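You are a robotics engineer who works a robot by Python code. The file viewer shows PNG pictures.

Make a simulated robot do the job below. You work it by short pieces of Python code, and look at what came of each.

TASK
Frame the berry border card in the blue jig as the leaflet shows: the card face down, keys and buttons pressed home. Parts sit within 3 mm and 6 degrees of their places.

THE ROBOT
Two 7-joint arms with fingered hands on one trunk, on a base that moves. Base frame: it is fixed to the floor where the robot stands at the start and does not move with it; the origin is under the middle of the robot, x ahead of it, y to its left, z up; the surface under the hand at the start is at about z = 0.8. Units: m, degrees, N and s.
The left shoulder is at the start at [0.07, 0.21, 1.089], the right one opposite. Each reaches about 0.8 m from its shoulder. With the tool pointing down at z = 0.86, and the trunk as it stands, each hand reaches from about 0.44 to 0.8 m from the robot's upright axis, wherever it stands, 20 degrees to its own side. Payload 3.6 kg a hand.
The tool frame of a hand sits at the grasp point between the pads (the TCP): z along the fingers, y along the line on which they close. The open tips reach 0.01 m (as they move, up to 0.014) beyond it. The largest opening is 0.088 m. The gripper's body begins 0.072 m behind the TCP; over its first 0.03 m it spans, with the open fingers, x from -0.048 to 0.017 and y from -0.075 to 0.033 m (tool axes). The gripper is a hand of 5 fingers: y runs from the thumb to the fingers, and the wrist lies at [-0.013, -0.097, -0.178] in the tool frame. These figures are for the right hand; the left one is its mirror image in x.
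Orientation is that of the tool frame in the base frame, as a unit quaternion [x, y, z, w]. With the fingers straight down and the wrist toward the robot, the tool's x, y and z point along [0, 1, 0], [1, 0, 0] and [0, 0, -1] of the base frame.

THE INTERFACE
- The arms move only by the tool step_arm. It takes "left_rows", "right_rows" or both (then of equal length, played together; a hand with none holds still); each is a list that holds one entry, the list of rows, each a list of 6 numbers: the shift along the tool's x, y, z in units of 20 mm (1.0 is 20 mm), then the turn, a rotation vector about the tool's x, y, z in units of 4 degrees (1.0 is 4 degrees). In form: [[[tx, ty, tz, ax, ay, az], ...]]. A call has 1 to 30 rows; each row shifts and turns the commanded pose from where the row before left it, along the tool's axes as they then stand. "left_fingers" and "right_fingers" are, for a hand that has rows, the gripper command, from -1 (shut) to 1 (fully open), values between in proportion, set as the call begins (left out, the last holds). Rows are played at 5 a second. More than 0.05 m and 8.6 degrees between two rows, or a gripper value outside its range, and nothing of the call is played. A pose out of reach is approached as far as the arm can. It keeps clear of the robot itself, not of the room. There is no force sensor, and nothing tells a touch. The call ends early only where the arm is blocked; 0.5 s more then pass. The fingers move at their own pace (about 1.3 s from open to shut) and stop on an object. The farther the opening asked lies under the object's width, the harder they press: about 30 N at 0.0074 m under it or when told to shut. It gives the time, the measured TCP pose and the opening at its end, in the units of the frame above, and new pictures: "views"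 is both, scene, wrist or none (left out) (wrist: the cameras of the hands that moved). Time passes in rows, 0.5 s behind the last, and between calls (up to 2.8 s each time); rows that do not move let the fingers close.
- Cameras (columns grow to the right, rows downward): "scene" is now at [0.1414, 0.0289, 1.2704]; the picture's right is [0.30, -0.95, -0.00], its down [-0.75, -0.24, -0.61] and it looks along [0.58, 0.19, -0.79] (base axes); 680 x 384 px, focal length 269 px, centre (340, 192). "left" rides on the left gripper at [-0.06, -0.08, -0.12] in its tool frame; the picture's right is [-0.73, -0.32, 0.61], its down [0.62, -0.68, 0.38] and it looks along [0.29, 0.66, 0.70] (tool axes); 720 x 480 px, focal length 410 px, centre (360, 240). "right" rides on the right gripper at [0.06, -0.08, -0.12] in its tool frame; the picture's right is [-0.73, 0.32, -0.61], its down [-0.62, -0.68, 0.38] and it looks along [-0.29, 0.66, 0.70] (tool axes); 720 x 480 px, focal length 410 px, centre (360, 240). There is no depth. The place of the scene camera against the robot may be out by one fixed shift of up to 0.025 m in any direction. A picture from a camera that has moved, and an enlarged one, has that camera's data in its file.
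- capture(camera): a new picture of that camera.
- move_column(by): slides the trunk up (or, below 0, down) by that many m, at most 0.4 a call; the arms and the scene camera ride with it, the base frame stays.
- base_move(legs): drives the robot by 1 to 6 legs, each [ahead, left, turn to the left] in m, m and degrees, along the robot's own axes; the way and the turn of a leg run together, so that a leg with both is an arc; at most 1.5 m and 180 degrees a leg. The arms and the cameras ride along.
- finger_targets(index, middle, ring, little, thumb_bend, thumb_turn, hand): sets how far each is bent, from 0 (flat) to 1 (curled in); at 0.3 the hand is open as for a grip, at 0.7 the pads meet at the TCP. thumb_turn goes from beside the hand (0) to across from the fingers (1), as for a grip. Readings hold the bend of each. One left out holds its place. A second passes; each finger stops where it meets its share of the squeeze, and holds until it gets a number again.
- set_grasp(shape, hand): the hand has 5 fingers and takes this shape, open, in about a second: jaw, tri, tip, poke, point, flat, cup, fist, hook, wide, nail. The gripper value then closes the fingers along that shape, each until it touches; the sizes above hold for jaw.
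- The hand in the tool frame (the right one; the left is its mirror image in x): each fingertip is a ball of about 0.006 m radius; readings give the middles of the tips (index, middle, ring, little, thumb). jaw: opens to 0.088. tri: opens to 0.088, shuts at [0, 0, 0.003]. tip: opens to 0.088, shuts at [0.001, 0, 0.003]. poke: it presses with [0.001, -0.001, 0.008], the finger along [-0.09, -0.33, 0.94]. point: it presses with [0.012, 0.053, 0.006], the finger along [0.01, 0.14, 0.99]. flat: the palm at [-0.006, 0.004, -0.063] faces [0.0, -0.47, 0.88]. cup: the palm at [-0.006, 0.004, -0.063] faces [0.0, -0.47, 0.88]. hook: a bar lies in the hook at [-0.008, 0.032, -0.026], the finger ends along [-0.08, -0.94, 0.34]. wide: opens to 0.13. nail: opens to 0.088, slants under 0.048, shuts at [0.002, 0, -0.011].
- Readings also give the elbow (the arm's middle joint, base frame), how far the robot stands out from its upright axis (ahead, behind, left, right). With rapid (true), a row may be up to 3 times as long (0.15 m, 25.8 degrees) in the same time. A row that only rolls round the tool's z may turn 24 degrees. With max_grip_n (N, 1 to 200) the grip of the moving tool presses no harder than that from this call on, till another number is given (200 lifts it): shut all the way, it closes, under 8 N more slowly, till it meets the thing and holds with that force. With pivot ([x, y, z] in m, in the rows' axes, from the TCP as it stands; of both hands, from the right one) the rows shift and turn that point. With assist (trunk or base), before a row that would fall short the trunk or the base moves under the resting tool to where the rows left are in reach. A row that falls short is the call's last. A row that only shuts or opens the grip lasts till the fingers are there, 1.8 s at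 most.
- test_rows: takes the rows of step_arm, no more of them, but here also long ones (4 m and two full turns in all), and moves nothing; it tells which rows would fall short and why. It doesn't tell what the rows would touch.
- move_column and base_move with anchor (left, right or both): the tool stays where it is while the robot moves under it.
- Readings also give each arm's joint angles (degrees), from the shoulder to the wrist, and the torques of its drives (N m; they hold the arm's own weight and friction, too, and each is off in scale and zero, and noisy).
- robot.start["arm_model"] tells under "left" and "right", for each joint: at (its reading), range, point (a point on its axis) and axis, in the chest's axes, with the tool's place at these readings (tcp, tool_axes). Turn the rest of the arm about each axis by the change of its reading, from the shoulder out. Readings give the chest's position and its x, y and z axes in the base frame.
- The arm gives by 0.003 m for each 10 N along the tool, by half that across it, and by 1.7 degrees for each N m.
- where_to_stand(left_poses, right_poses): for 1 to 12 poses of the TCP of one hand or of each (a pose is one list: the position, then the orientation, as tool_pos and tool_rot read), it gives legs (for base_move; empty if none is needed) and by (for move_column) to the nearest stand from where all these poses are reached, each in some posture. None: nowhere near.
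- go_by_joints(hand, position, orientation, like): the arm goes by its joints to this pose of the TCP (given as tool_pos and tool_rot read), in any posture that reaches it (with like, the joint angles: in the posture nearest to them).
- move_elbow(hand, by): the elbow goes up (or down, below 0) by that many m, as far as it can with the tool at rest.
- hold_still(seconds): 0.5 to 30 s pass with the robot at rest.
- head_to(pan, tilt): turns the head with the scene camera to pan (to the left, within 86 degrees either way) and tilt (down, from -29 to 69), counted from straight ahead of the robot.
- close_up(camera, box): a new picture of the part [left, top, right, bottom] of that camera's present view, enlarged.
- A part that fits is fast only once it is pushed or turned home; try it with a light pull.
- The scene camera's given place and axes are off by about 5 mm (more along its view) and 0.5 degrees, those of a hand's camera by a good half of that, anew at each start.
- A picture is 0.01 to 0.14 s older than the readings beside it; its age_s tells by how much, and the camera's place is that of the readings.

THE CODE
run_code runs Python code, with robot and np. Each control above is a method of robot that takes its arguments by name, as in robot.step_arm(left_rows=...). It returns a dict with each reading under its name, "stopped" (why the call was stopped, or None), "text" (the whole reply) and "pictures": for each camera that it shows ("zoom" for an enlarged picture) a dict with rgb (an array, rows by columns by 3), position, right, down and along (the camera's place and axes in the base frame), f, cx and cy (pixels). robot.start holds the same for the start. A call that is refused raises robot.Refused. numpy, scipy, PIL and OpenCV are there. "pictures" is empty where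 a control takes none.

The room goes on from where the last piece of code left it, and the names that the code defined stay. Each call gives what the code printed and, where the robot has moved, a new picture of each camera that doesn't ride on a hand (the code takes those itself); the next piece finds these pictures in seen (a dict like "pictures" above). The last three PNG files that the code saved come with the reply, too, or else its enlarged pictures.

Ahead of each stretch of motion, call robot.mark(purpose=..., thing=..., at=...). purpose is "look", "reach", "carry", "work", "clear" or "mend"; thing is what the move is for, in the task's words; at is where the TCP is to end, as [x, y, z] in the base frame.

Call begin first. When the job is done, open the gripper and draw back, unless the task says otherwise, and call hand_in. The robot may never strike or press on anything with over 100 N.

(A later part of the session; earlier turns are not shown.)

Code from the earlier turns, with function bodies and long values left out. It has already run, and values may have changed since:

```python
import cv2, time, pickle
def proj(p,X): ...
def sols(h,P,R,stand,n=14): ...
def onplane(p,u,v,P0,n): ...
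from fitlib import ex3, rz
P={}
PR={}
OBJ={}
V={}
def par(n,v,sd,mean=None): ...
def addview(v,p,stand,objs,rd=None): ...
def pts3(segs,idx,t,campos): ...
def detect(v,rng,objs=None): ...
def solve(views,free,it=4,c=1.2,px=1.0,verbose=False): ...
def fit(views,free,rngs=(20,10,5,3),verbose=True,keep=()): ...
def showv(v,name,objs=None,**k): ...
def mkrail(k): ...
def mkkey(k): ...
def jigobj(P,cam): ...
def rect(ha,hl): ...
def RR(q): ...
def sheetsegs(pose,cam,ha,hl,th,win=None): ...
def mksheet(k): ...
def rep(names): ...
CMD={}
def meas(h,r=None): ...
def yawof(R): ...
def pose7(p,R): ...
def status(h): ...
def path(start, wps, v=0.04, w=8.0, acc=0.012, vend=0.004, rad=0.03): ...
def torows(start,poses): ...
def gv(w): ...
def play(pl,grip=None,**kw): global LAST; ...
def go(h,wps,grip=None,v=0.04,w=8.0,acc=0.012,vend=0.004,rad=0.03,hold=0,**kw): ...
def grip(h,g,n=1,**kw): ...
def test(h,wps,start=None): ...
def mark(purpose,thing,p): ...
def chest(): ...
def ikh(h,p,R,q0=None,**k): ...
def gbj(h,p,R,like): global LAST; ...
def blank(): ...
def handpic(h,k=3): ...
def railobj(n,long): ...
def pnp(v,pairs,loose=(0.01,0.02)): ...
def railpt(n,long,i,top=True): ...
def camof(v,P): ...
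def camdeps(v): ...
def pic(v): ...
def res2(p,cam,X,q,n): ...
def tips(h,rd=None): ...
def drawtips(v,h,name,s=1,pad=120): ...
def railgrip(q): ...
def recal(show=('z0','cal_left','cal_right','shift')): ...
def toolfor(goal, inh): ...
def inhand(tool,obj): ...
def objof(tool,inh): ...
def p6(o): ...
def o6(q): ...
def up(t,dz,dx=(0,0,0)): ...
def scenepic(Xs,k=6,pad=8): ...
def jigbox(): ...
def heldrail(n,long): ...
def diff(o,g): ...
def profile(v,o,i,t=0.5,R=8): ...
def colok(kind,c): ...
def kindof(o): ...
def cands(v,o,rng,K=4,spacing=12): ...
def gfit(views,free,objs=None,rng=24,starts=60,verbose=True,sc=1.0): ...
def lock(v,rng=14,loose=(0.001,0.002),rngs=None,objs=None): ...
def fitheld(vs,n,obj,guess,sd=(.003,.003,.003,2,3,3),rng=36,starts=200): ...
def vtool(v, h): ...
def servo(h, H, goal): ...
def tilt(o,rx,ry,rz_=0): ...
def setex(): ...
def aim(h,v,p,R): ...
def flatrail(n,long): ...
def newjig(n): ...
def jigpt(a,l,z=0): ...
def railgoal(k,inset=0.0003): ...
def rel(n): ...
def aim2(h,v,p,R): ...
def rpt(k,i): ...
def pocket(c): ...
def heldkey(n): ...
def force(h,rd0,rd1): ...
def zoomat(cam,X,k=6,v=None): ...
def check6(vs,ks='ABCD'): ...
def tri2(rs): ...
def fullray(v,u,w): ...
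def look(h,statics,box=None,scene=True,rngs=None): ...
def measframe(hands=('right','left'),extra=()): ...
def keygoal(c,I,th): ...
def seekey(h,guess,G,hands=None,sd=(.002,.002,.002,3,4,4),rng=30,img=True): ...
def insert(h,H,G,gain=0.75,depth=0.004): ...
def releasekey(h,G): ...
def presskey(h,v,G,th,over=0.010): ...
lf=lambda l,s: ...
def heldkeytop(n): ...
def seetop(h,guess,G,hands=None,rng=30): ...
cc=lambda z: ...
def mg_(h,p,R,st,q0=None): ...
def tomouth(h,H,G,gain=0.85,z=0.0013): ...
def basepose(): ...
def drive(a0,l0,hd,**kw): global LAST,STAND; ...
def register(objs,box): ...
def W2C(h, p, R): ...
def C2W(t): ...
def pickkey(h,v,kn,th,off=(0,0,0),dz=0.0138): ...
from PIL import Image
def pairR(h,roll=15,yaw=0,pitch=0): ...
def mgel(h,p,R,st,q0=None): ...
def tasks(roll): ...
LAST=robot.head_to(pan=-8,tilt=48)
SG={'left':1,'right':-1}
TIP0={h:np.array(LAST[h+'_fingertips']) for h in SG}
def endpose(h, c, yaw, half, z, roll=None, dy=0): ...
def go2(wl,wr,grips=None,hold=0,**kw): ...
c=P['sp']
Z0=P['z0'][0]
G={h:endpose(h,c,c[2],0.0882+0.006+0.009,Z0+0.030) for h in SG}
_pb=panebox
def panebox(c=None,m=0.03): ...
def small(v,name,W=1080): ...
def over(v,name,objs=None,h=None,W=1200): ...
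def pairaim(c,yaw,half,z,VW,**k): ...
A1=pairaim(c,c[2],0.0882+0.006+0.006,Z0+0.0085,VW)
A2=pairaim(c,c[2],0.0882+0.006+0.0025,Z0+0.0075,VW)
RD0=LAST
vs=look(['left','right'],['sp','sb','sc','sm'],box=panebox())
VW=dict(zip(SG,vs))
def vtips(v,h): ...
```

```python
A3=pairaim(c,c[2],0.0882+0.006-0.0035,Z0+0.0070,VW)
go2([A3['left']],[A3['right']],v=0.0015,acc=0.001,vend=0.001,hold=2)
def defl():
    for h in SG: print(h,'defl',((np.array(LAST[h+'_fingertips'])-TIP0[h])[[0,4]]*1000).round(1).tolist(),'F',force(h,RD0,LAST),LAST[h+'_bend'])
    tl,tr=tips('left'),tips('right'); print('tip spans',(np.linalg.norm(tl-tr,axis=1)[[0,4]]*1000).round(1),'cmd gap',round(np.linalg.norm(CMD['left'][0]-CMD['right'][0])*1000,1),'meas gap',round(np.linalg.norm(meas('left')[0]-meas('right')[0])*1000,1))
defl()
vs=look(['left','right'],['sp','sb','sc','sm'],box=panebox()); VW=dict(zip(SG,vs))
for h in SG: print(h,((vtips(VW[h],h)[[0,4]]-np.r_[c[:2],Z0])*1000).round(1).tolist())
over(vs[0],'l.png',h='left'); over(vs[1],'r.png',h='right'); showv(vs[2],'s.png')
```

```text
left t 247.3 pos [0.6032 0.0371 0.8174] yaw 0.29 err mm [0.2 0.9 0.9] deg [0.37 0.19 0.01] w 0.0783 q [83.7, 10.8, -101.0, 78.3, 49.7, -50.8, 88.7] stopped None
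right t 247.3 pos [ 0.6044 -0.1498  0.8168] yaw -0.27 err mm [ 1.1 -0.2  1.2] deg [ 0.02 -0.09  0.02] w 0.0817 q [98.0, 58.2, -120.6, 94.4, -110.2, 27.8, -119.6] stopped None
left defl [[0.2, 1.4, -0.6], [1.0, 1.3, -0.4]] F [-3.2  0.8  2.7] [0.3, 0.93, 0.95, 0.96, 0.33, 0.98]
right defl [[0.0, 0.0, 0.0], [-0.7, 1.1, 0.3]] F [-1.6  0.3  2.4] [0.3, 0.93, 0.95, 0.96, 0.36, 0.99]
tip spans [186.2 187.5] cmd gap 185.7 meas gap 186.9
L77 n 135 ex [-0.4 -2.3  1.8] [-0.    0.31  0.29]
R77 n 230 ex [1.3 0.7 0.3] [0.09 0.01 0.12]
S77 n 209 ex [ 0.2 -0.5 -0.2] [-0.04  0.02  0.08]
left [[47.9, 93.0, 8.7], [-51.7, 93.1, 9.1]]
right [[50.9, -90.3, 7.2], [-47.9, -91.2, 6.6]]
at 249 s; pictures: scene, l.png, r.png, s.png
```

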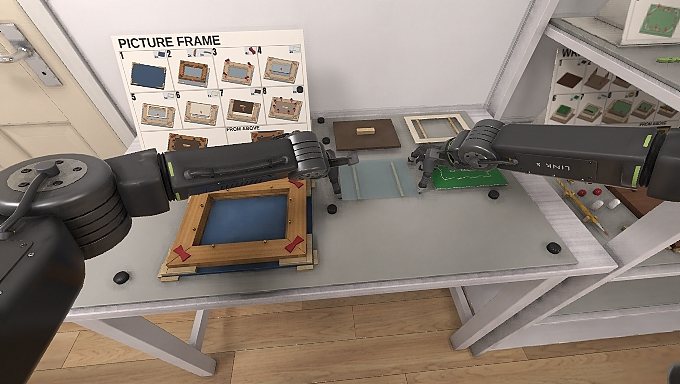

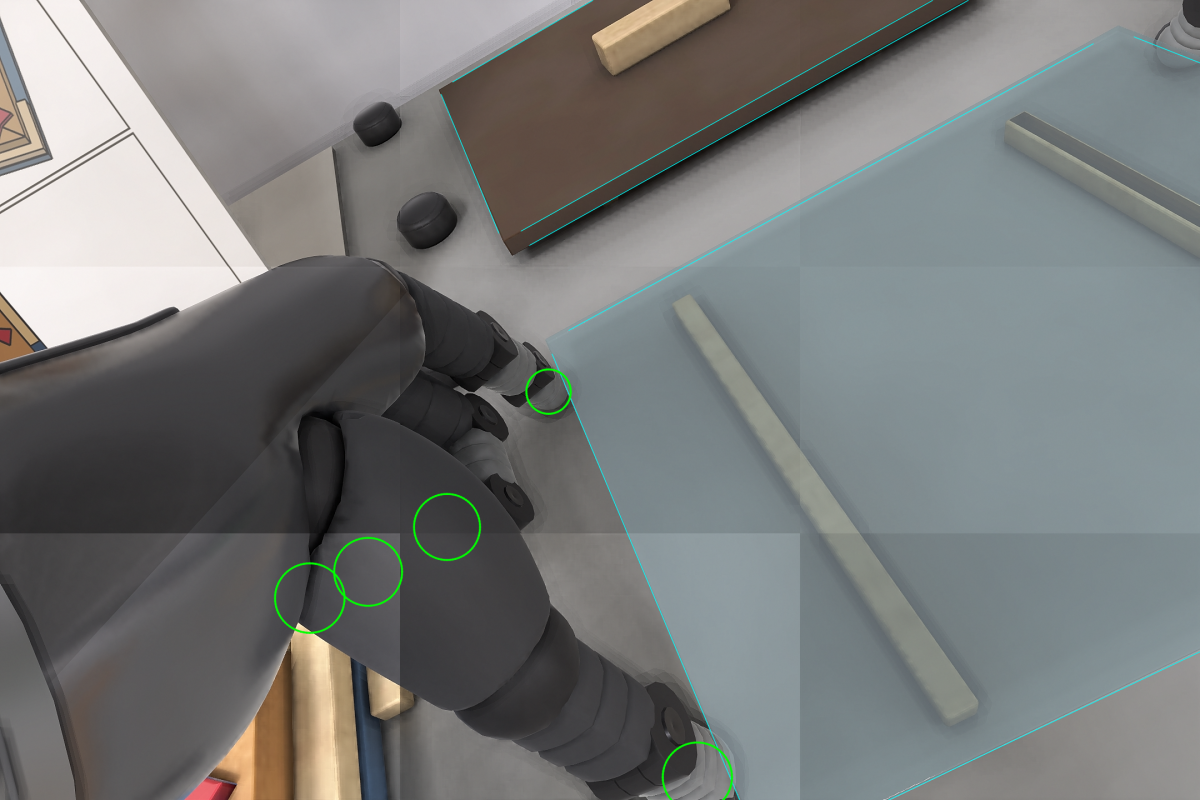

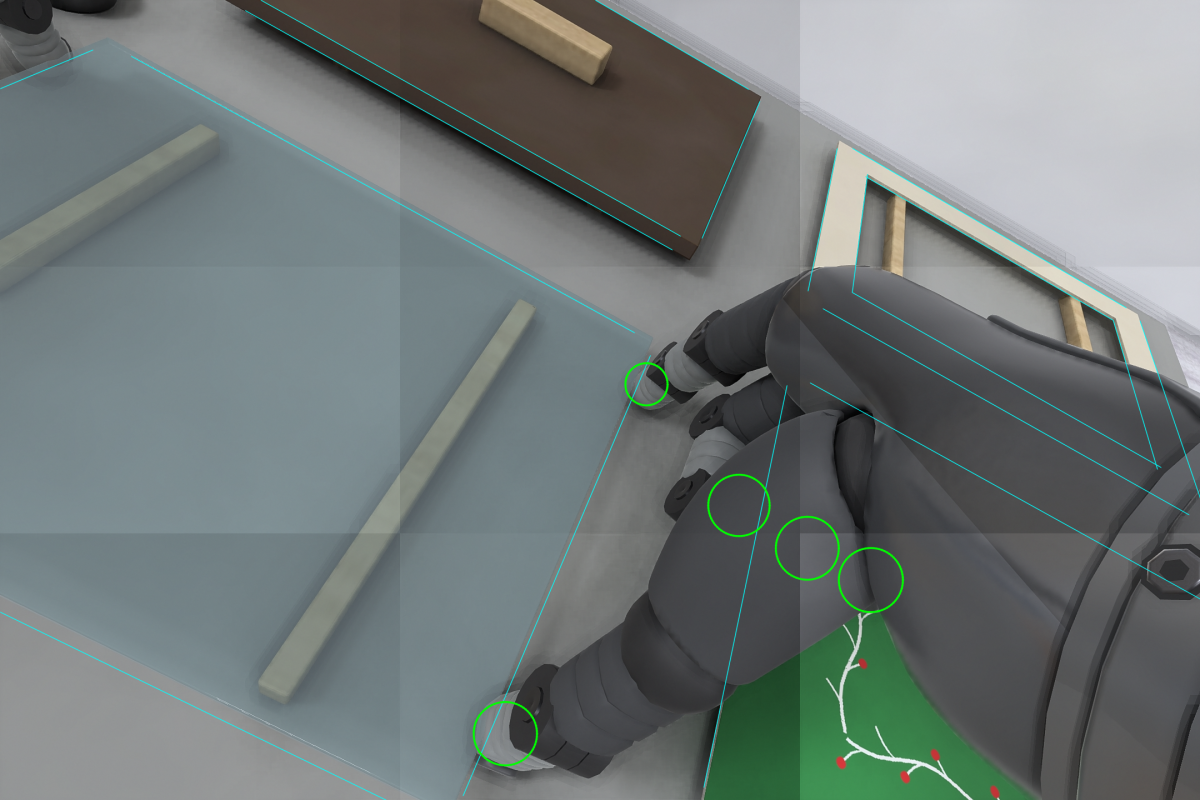

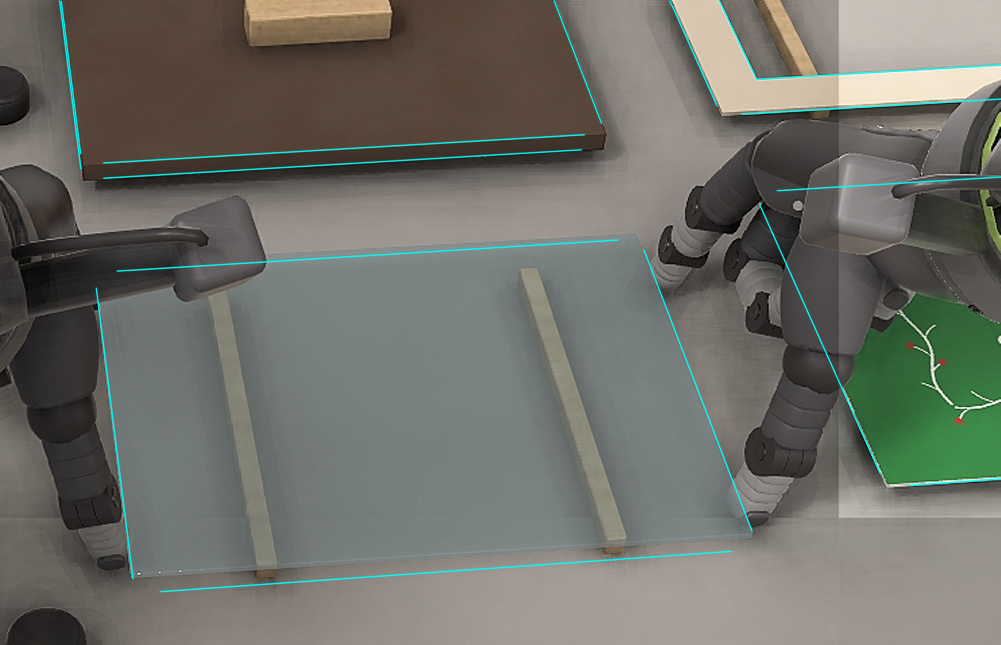

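```python
print(OBJ['sp'][0],OBJ['sp'][2:])
def heldsheet(n,th,win=None,extra=()):
    return ([n],lambda P,cam:sheetsegs(P[n],cam,P['sd'][0],P['sd'][1],th,win))+tuple(extra)
for v in vs:
    V[v]['objs']=[o for o in V[v]['objs'] if o!='sp']; V[v]['E'].pop('sp',None)
    gfit([v],['ex_'+v],None,8 if v[0]=='S' else 20,60); print(v,(P['ex_'+v][:3]*1000).round(1),np.degrees(P['ex_'+v][3:]).round(2))
H=fitheld(vs,'hp1',heldsheet('hp1',0.0018,extra=OBJ['sp'][2:]),(np.r_[c[:2],Z0+0.010],rz(0.1)),sd=(.002,.002,.003,2,2,1))
def tipsrel(H,VW):
    for h in VW: print(h,((vtips(VW[h],h)[[0,4]]-H[0])@H[1]*1000).round(1).tolist())
tipsrel(H,VW)
over(vs[0],'l.png',h='left'); over(vs[1],'r.png',h='right'); showv(vs[2],'s.png')
```

```text
['sp', 'sd', 'z0', 'thp'] (1.0,)
L77.sb:76/76(0.3)
L77 [ 0.9 -0.7 -0. ] [-0.05  0.11  0.01]
R77.sb:80/80(0.4) R77.sc:8/13(1.0) R77.sm:98/105(0.2)
R77 [1.2 0.7 0.4] [0.1  0.02 0.12]
S77.sb:72/72(0.3) S77.sc:17/24(0.7) S77.sm:37/37(0.3)
S77 [ 0.1  0.  -0. ] [ 0.01 -0.    0.03]
L77.hp1:41/59(0.7) R77.hp1:48/63(0.8) S77.hp1:62/80(0.7)
hp1 [ 0.6048 -0.0574  0.8152  0.229  -0.7343  0.3918] sd [0.     0.     0.0001 0.024  0.0425 0.0895] vs guess [ 1.71  1.12 -3.41  0.13 -0.73  0.39]
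left [[48.4, 92.5, 2.3], [-51.2, 93.5, 1.7]]
right [[48.7, -91.6, -0.1], [-50.1, -92.1, -1.4]]
at 249 s; pictures: l.png, r.png, s.png
```

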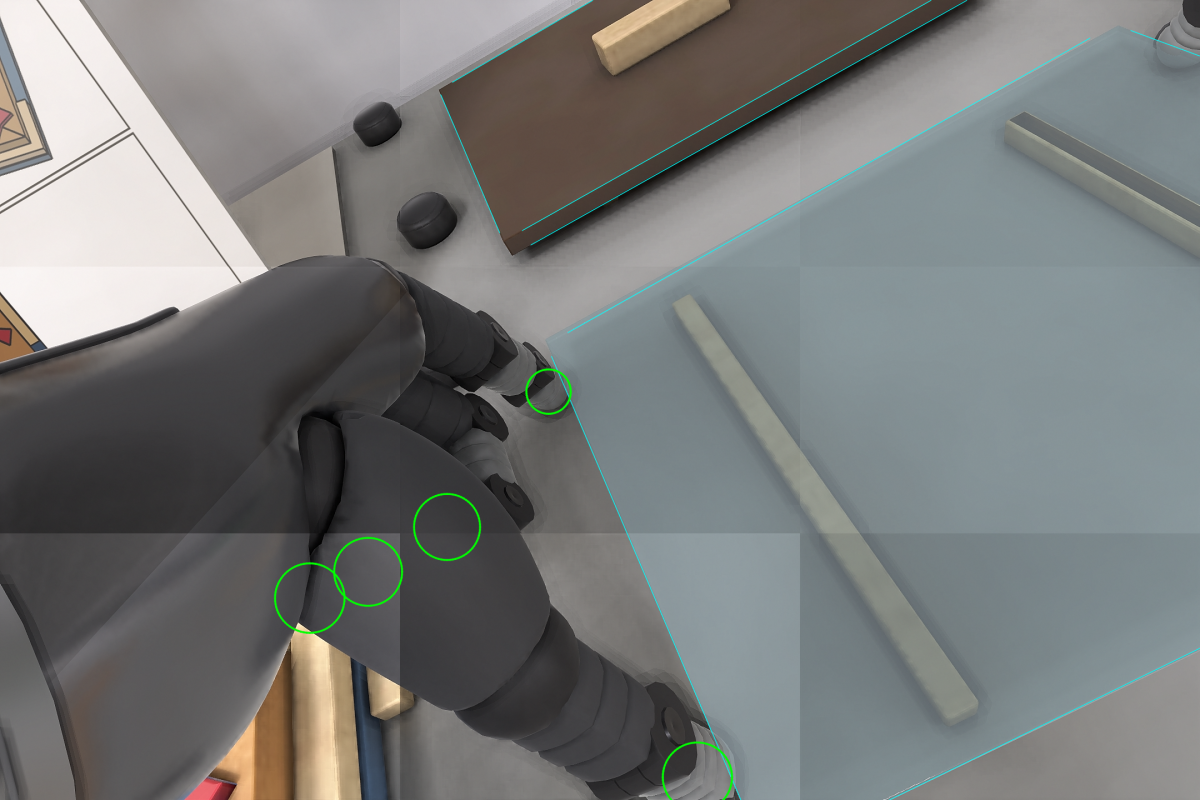

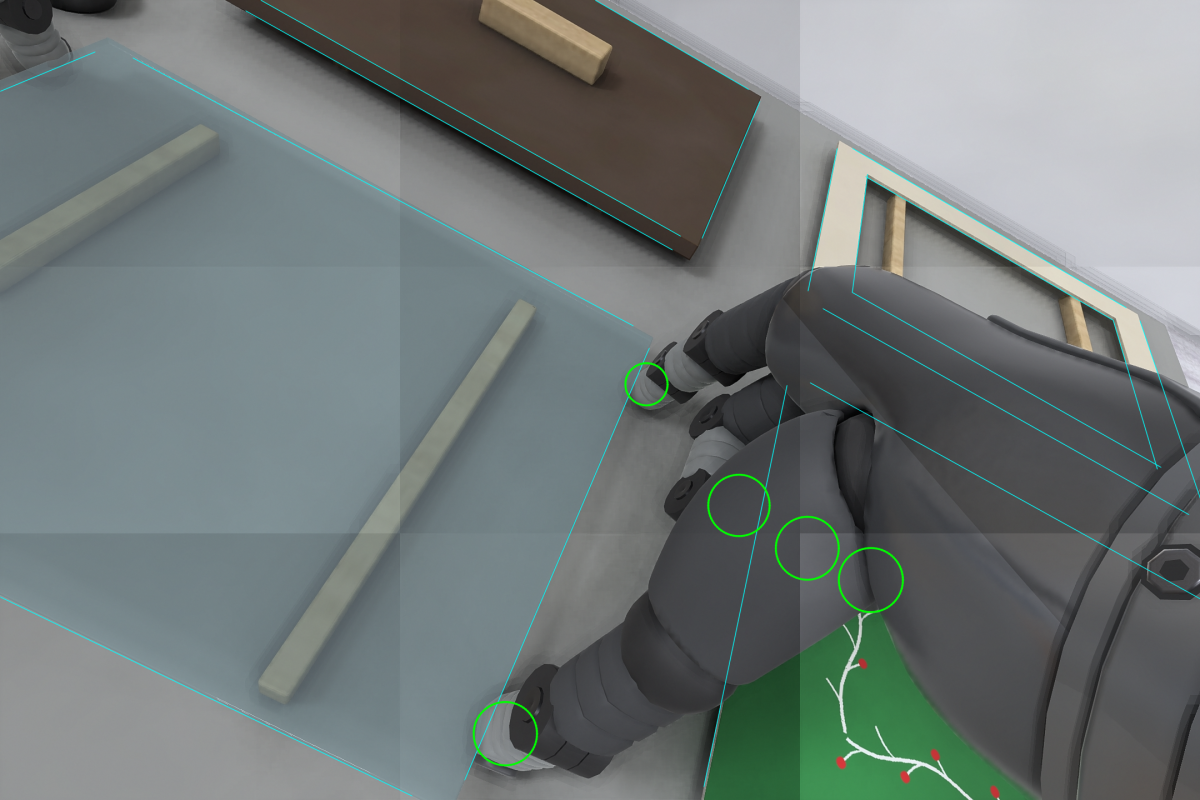

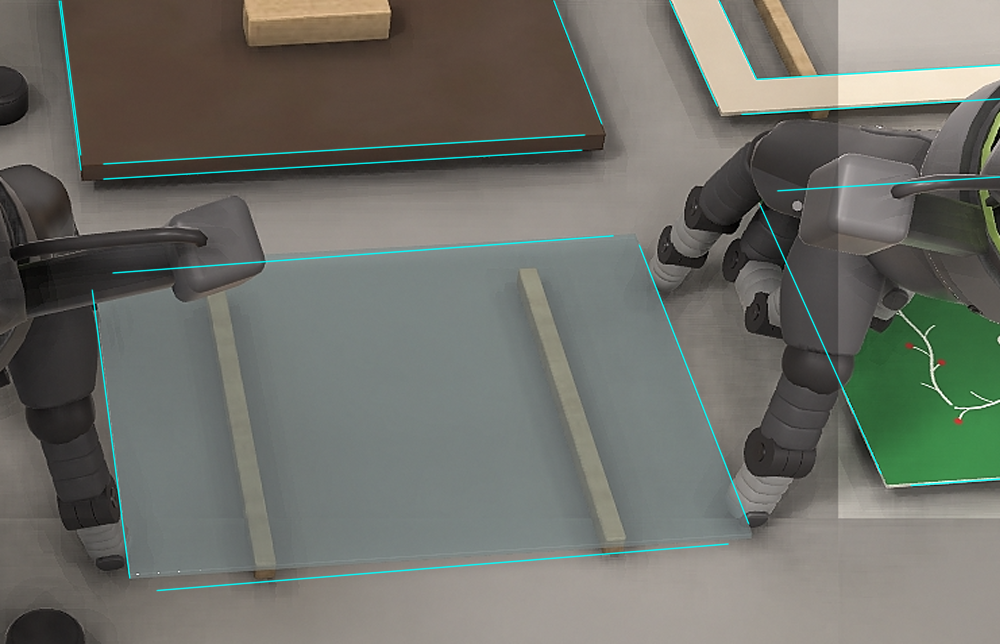

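```python
im=pic(vs[1])['rgb'].astype(float); d=(im[...,2]-im[...,0])/(im.sum(2)/3+10)
Image.fromarray(cv2.resize(np.clip((d+0.05)*255/0.3,0,255).astype(np.uint8),(1080,720),interpolation=cv2.INTER_AREA)).save('r.png')
```

```text
at 249 s; pictures: r.png
```

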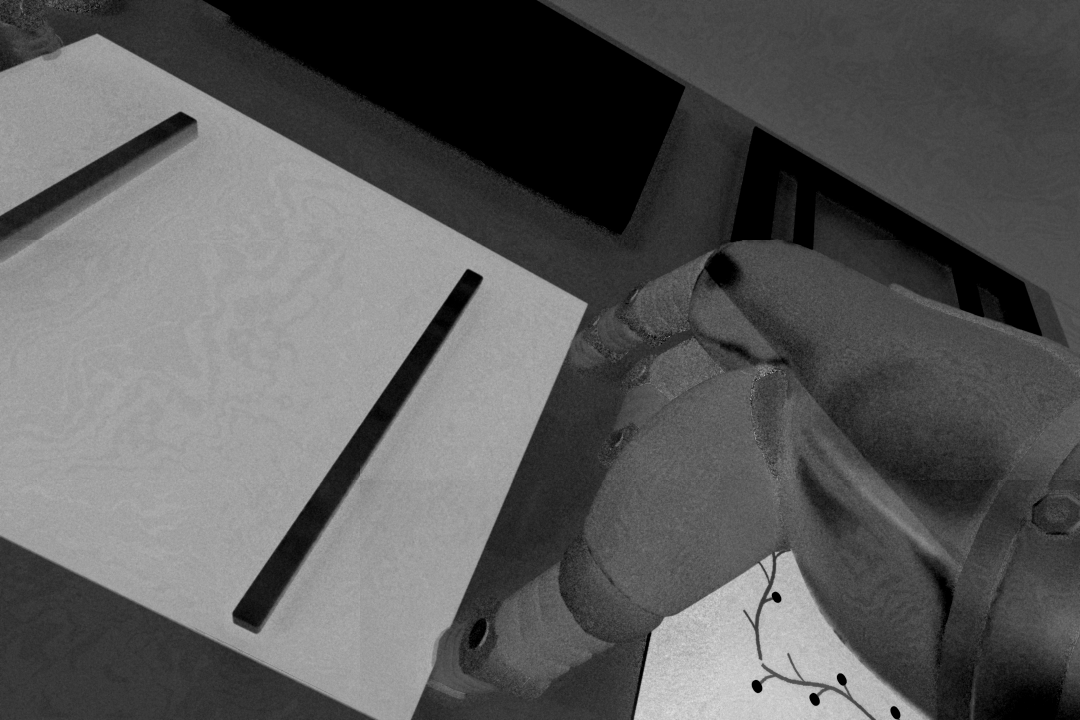

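```python
_cands0=cands
def chroma(v):
    if 'chr' not in V[v]:
        im=cv2.GaussianBlur(V[v]['rgb'].astype(np.float32),(0,0),1.0); d=(im[...,2]-im[...,0])/(im.sum(2)/3+10)
        V[v]['chr']=np.repeat(np.clip((d+0.6)*300,0,400)[...,None],3,2).astype(np.float32)
    return V[v]['chr']
def cands(v,o,rng,K=4,spacing=12):
    if o.startswith('gl'):
        keep=V[v]['rgb']; ch=chroma(v); V[v]['rgb']=ch
        try: return _cands0(v,o,rng,K,spacing)
        finally: V[v]['rgb']=keep
    return _cands0(v,o,rng,K,spacing)
for v in vs: V[v]['objs'].remove('hp1')
H=fitheld(vs,'gl1',heldsheet('gl1',0.0018,extra=(3.0,)),(np.r_[c[:2],Z0+0.009],rz(0.1)),sd=(.002,.002,.003,2,2,1),rng=50)
tipsrel(H,VW)
over(vs[0],'l.png',h='left'); over(vs[1],'r.png',h='right'); showv(vs[2],'s.png')
```

```text
L77.gl1:17/50(1.9) R77.gl1:57/63(0.4) S77.gl1:41/56(0.5)
gl1 [ 0.6047 -0.0576  0.8162  0.346   0.1308  0.1371] sd [0.     0.     0.0001 0.0246 0.0393 0.0977] vs guess [ 1.53  0.98 -1.47  0.25  0.13  0.14]
left [[48.8, 92.6, -0.3], [-50.8, 93.8, -0.4]]
right [[48.7, -91.6, 0.1], [-50.1, -91.9, -0.7]]
at 249 s; pictures: l.png, r.png, s.png
```

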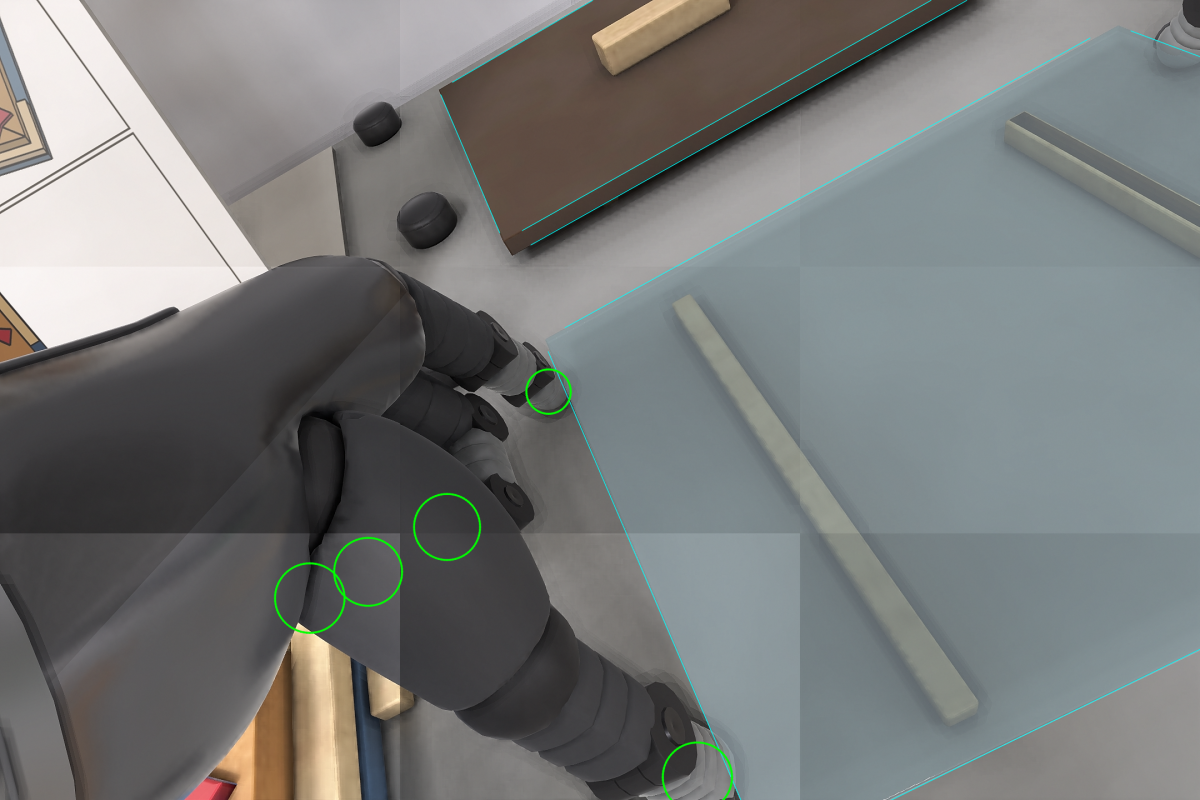

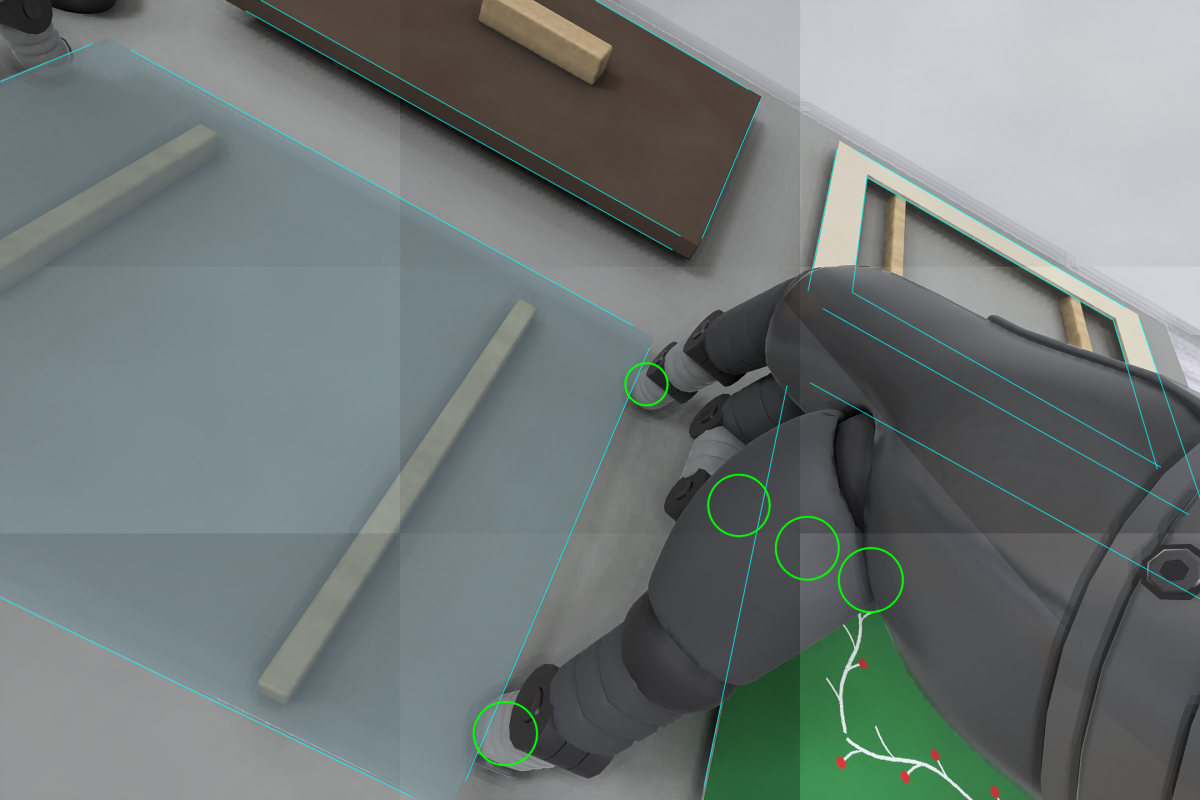

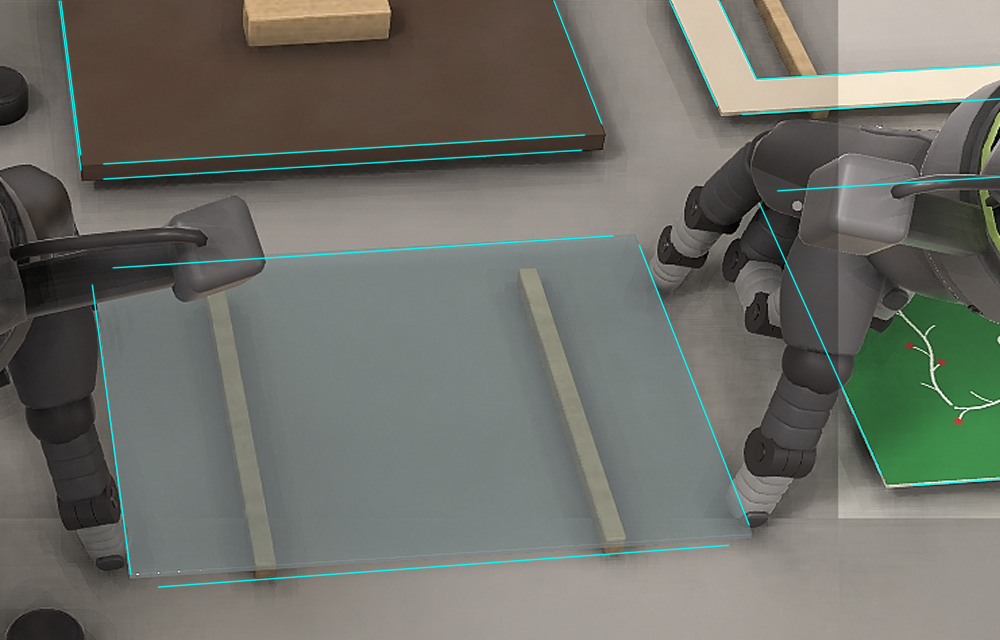

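```python
ch=chroma(vs[2])[...,0]; Image.fromarray(np.clip((ch-170)*4,0,255).astype(np.uint8)).save('c.png')
for v in vs: PR['ex_'+v]=(P['ex_'+v].copy(),np.array([0.0002 if v[0]=='S' else 0.0005]*3+[0.0005 if v[0]=='S' else 0.001]*3))
for pit in (0,2,3.5):
    par('gl1',[0.6047,-0.0576,0.8162+pit*0.001,0.2,0,pit],(.002,.002,.003,2,2,2))
    gfit(vs,['gl1'],['gl1'],24,100); gfit(vs,['gl1']+['ex_'+v for v in vs],None,12,60); print(P['gl1'].round(4))
    tipsrel(o6(P['gl1']),VW)
showv(vs[2],'s.png')
```

```text
L77.gl1:17/49(1.8) R77.gl1:57/63(0.4) S77.gl1:41/56(0.5)
L77.sb:68/76(0.5) L77.gl1:55/58(0.4) R77.sb:80/80(0.5) R77.sc:9/13(0.6) R77.sm:97/106(0.2) R77.gl1:53/63(0.4) S77.sb:72/72(0.5) S77.sc:19/25(0.9) S77.sm:37/37(0.7) S77.gl1:52/75(0.8)
[ 0.6051 -0.0576  0.8168  0.1223  0.151   1.1393]
left [[48.9, 93.0, -0.3], [-50.7, 93.9, -2.1]]
right [[49.1, -91.5, 0.1], [-49.6, -92.2, -2.5]]
L77.gl1:55/58(0.4) R77.gl1:53/63(0.4) S77.gl1:54/75(0.8)
L77.sb:68/76(0.5) L77.gl1:55/58(0.4) R77.sb:80/80(0.5) R77.sc:9/13(0.6) R77.sm:98/106(0.2) R77.gl1:53/63(0.4) S77.sb:72/72(0.5) S77.sc:19/25(1.0) S77.sm:37/37(0.7) S77.gl1:54/75(0.8)
[ 0.6051 -0.0576  0.8168  0.122   0.1506  1.1492]
left [[48.9, 93.0, -0.4], [-50.7, 93.9, -2.1]]
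right [[49.1, -91.5, 0.1], [-49.6, -92.2, -2.6]]
L77.gl1:55/58(0.4) R77.gl1:53/63(0.4) S77.gl1:54/75(0.8)
L77.sb:68/76(0.5) L77.gl1:55/58(0.4) R77.sb:80/80(0.5) R77.sc:9/13(0.6) R77.sm:98/106(0.2) R77.gl1:53/63(0.4) S77.sb:72/72(0.5) S77.sc:19/25(0.9) S77.sm:37/37(0.7) S77.gl1:54/75(0.8)
[ 0.605  -0.0576  0.8168  0.121   0.1507  1.1581]
left [[48.9, 93.0, -0.4], [-50.7, 93.9, -2.2]]
right [[49.2, -91.5, 0.1], [-49.6, -92.2, -2.6]]
at 249 s; pictures: c.png, s.png
```

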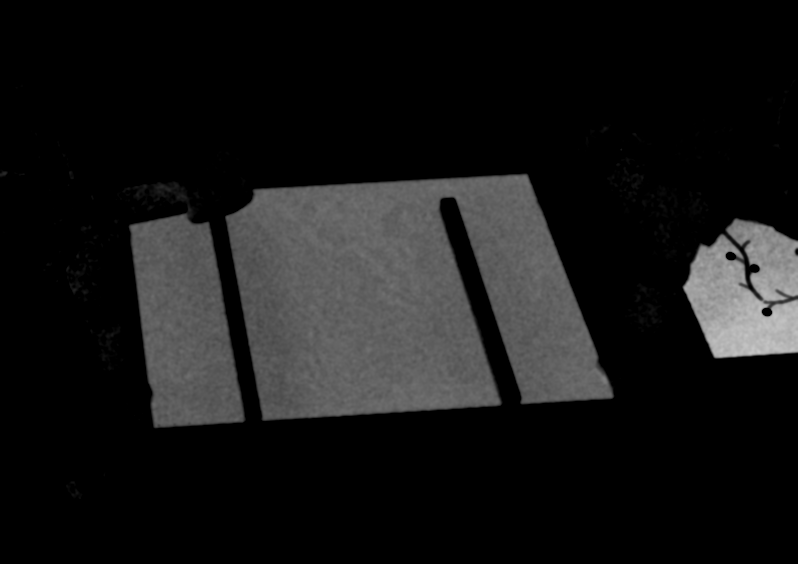

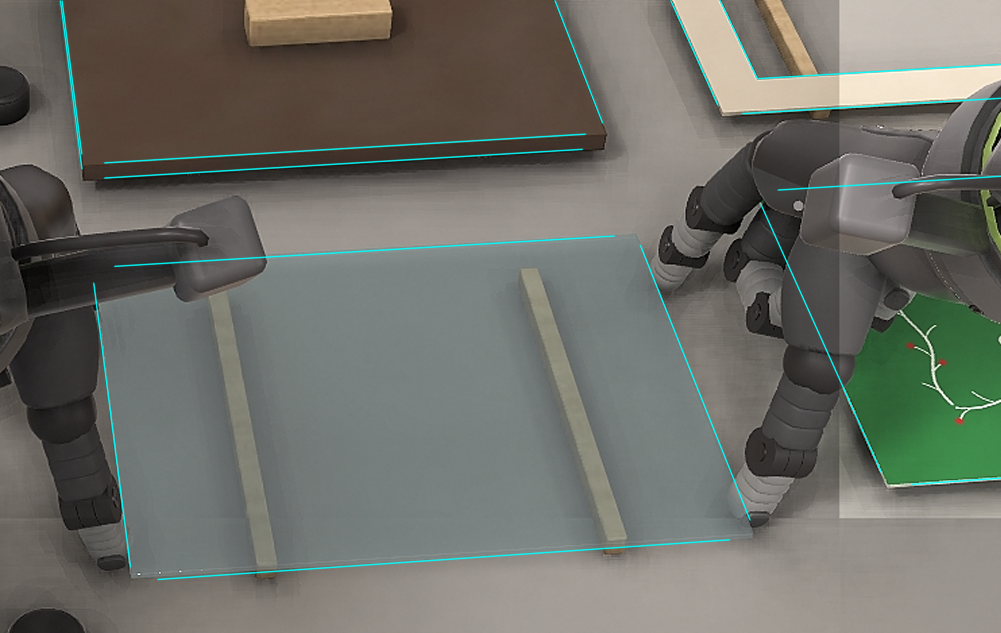

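```python
mark('carry','clear pane',[0.5075,0.2367,0.845])
def sq(h,d,dz=0,da=0): return CMD[h][0]+np.array([da,-SG[h]*d,dz]),CMD[h][1]
go2([sq('left',0.0012),sq('left',0.0012,0.010)],[sq('right',0.0010),sq('right',0.0010,0.010)],v=0.003,acc=0.001,vend=0.001,rad=0.001,hold=1)
defl()
def lookheld(n,guess,statics,box,obj=None,sd=(.003,.003,.003,2,2,2),rng=40,hands=('left','right')):
    global VW
    vs=look(list(hands),statics,box=box); VW=dict(zip(hands,vs))
    H=fitheld(vs,n,obj or heldsheet(n,0.0018,extra=(3.0,)),guess,sd=sd,rng=rng)
    for v in vs: PR['ex_'+v]=(P['ex_'+v].copy(),np.array([0.0002 if v[0]=='S' else 0.0005]*3+[0.0005 if v[0]=='S' else 0.001]*3))
    gfit(vs,[n]+['ex_'+v for v in vs],None,12,60); H=o6(P[n]); print(P[n].round(4)); tipsrel(H,VW); return vs,H
vs,H=lookheld('gl2',up(o6(P['gl1']),0.010),['sb','sc','sm'],panebox())
over(vs[1],'r.png',h='right'); showv(vs[2],'s.png')
```

```text
left t 250.7 pos [0.6032 0.0355 0.8275] yaw 0.35 err mm [0.1 0.6 1. ] deg [0.47 0.28 0.07] w 0.0706 q [84.5, 11.0, -100.4, 79.1, 50.4, -51.7, 88.3] stopped None
right t 250.7 pos [ 0.6021 -0.1501  0.8256] yaw -0.43 err mm [-1.3 -1.5  0. ] deg [ 0.03 -0.07 -0.14] w 0.0718 q [99.0, 58.8, -120.3, 95.3, -109.4, 29.0, -120.2] stopped None
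left defl [[-0.2, -7.9, 0.8], [0.5, 4.0, -0.7]] F [-2.2 -3.7  2.3] [0.38, 0.93, 0.95, 0.96, 0.38, 1.0]
right defl [[1.3, -8.6, 1.9], [2.1, 3.2, -0.6]] F [-0.2  4.5  1.7] [0.37, 0.93, 0.95, 0.96, 0.38, 1.0]
tip spans [182.4 183.3] cmd gap 183.5 meas gap 185.6
L78 n 83 ex [ 2.9 -0.2  1.9] [0.01 0.09 0.03]
R78 n 190 ex [ 0.8  1.3 -0.1] [0.1  0.11 0.13]
S78 n 129 ex [ 0.1 -0.   0. ] [-0.01  0.    0.06]
L78.gl2:38/49(0.8) R78.gl2:27/50(1.1) S78.gl2:57/75(0.5)
gl2 [ 0.6062 -0.0575  0.8271 -0.1617  1.0268  1.4533] sd [0.     0.     0.0001 0.025  0.0386 0.0826] vs guess [ 1.16  0.03  0.34 -0.28  0.88  0.3 ]
L78.sb:83/83(0.3) L78.gl2:57/58(0.5) R78.sb:84/84(0.3) R78.sc:6/10(0.6) R78.sm:89/98(0.2) R78.gl2:32/33(0.3) S78.sb:71/72(0.3) S78.sc:17/27(0.9) S78.sm:32/35(0.3) S78.gl2:71/75(0.3)
[ 0.6062 -0.0576  0.8266 -0.0987  0.4732  1.4578]
left [[39.0, 91.1, 0.5], [-48.7, 91.8, 0.3]]
right [[36.5, -89.1, -2.3], [-51.6, -89.4, -1.7]]
at 252 s; pictures: scene, r.png, s.png
```

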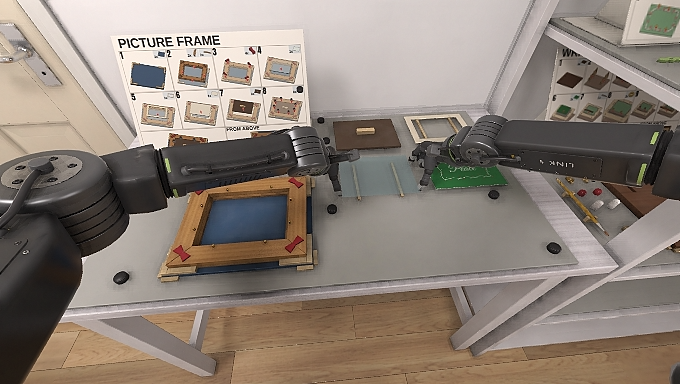

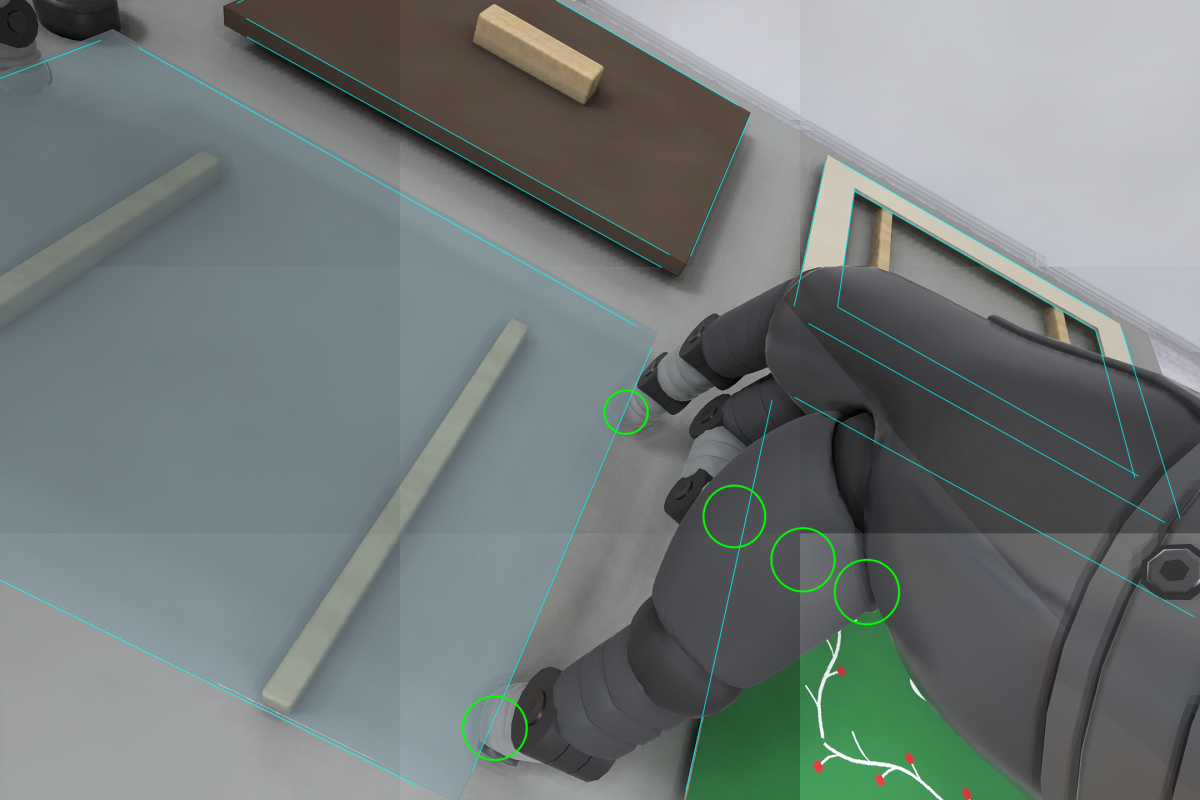

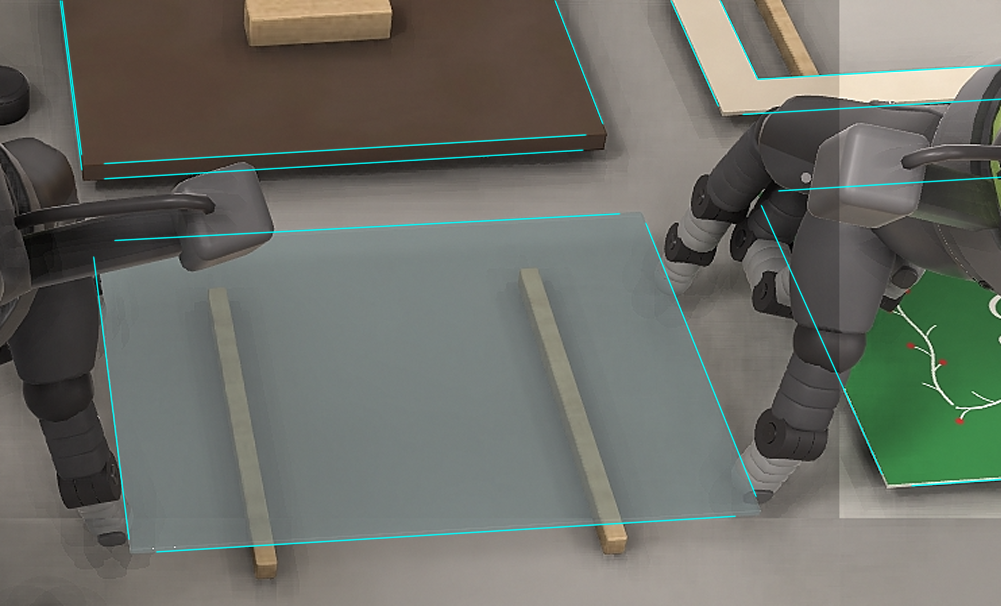

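```python
r=robot.capture(camera='scene'); print(r['text']); print(list(r.keys()))
print(LAST['text'])
```

```text
taken
['stopped', 'text', 'taken', 'pictures']
clock: 250.7
left_tool_pos: [0.5797, 0.1703, 0.8275]
left_tool_rot: [0.614, 0.775, -0.089, 0.124]
left_width: 0.0706
left_shape: tip
left_bend: [0.38, 0.93, 0.95, 0.96, 0.38, 1.0]
left_fingertips: [[-0.0002, 0.0405, 0.0035], [0.0085, -0.0028, -0.0389], [0.0217, -0.0057, -0.0464], [0.0299, -0.0072, -0.0524], [0.0002, -0.0471, 0.0001]]
left_joint angles: [84.5, 11.0, -100.4, 79.1, 50.4, -51.7, 88.3]
left_joint torques: [15.54, -3.46, 7.21, 1.35, -0.12, 1.33, 0.19]
left_elbow: [0.2704, 0.4204, 1.0557]
right_tool_pos: [0.6204, -0.0108, 0.8256]
right_tool_rot: [0.617, 0.771, 0.102, -0.119]
right_width: 0.0718
right_shape: tip
right_bend: [0.37, 0.93, 0.95, 0.96, 0.38, 1.0]
right_fingertips: [[0.0014, 0.0408, 0.0039], [-0.0081, -0.0029, -0.0394], [-0.0209, -0.0062, -0.0463], [-0.0317, -0.0078, -0.0527], [0.0018, -0.0473, 0.0003]]
right_joint angles: [99.0, 58.8, -120.3, 95.3, -109.4, 29.0, -120.2]
right_joint torques: [12.58, -4.51, 6.97, 1.91, 0.29, -1.35, 0.19]
right_elbow: [0.3437, -0.2856, 1.1041]
left joints allow a turn about the tool's z of: [30.0, -70.0]
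right joints allow a turn about the tool's z of: [110.0, -10.0]
trunk travel left (down, up): [-0.625, 0.315]
robot x, y, heading: [-0.0253, 0.0876, 16.0]
stands out: [0.652, 0.267, 0.307, 0.535]
chest position: [-0.021, 0.086, 1.0892]
chest axes: [[0.961, 0.2764, -0.0034], [-0.2764, 0.9611, 0.0013], [0.0036, -0.0003, 1.0]]
head pan, tilt: [-8.0, 48.0]
at 254 s; pictures: none, as the robot has not moved
```

```python
LAST=robot.hold_still(seconds=0.5); defl()
for h in SG: status(h)
vs,H=lookheld('gl3',o6(P['gl2']),['sb','sc','sm'],panebox())
def fingerzoom(v,h,name,k=(0,4),half=130):
    pc=pic(v); X=vtips(v,h); uv=proj(pc,X); out=[]
    for i in k:
        u=uv[i].astype(int); im=np.pad(pc['rgb'],((400,400),(400,400),(0,0))); out.append(cv2.resize(im[u[1]+400-half:u[1]+400+half,u[0]+400-half:u[0]+400+half],(520,520),interpolation=cv2.INTER_CUBIC))
    return np.concatenate(out,1)
Image.fromarray(np.concatenate([fingerzoom(vs[0],'left',''),fingerzoom(vs[1],'right','')])).save('f.png'); showv(vs[2],'s.png')
```

```text
left defl [[0.7, -6.1, 1.3], [0.0, 5.3, 0.8]] F [-1.6 -3.3  1.8] [0.37, 0.93, 0.95, 0.96, 0.38, 1.0]
right defl [[0.8, -7.1, 2.3], [1.6, 4.2, -0.3]] F [-0.5  3.9  1.8] [0.36, 0.93, 0.95, 0.96, 0.38, 1.0]
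tip spans [183.5 183. ] cmd gap 183.5 meas gap 185.8
left t 256.4 pos [0.6034 0.0359 0.8275] yaw 0.23 err mm [0.4 0.9 1. ] deg [ 0.36  0.02 -0.06] w 0.0706 q [84.5, 11.1, -100.4, 79.0, 50.5, -51.7, 88.2] stopped None
right t 256.4 pos [ 0.6021 -0.1499  0.8256] yaw -0.43 err mm [-1.2 -1.3  0. ] deg [ 0.03 -0.07 -0.14] w 0.0718 q [99.0, 58.8, -120.3, 95.3, -109.4, 29.0, -120.2] stopped None
L79 n 83 ex [ 1.5 -1.   1.2] [0.   0.06 0.01]
R79 n 187 ex [ 0.9  1.4 -0.1] [0.09 0.12 0.16]
S79 n 127 ex [ 0.1  0.  -0. ] [-0.01 -0.01  0.05]
L79.gl3:53/60(0.4) R79.gl3:42/47(0.6) S79.gl3:68/75(0.4)
gl3 [ 0.6073 -0.0573  0.8268 -0.2154  0.606   1.3199] sd [0.     0.     0.0001 0.0344 0.0428 0.072 ] vs guess [ 1.1   0.28  0.26 -0.12  0.13 -0.14]
L79.sb:83/83(0.3) L79.gl3:59/60(0.4) R79.sb:84/84(0.3) R79.sc:7/10(0.7) R79.sm:89/96(0.2) R79.gl3:55/56(0.3) S79.sb:71/72(0.4) S79.sc:17/26(0.9) S79.sm:31/34(0.4) S79.gl3:72/75(0.4)
[ 0.6069 -0.0573  0.8272 -0.1901  0.6126  1.3371]
left [[38.7, 91.1, -1.4], [-49.4, 90.3, -2.3]]
right [[37.7, -89.5, -3.4], [-51.0, -89.9, -2.6]]
at 258 s; pictures: scene, f.png, s.png
```

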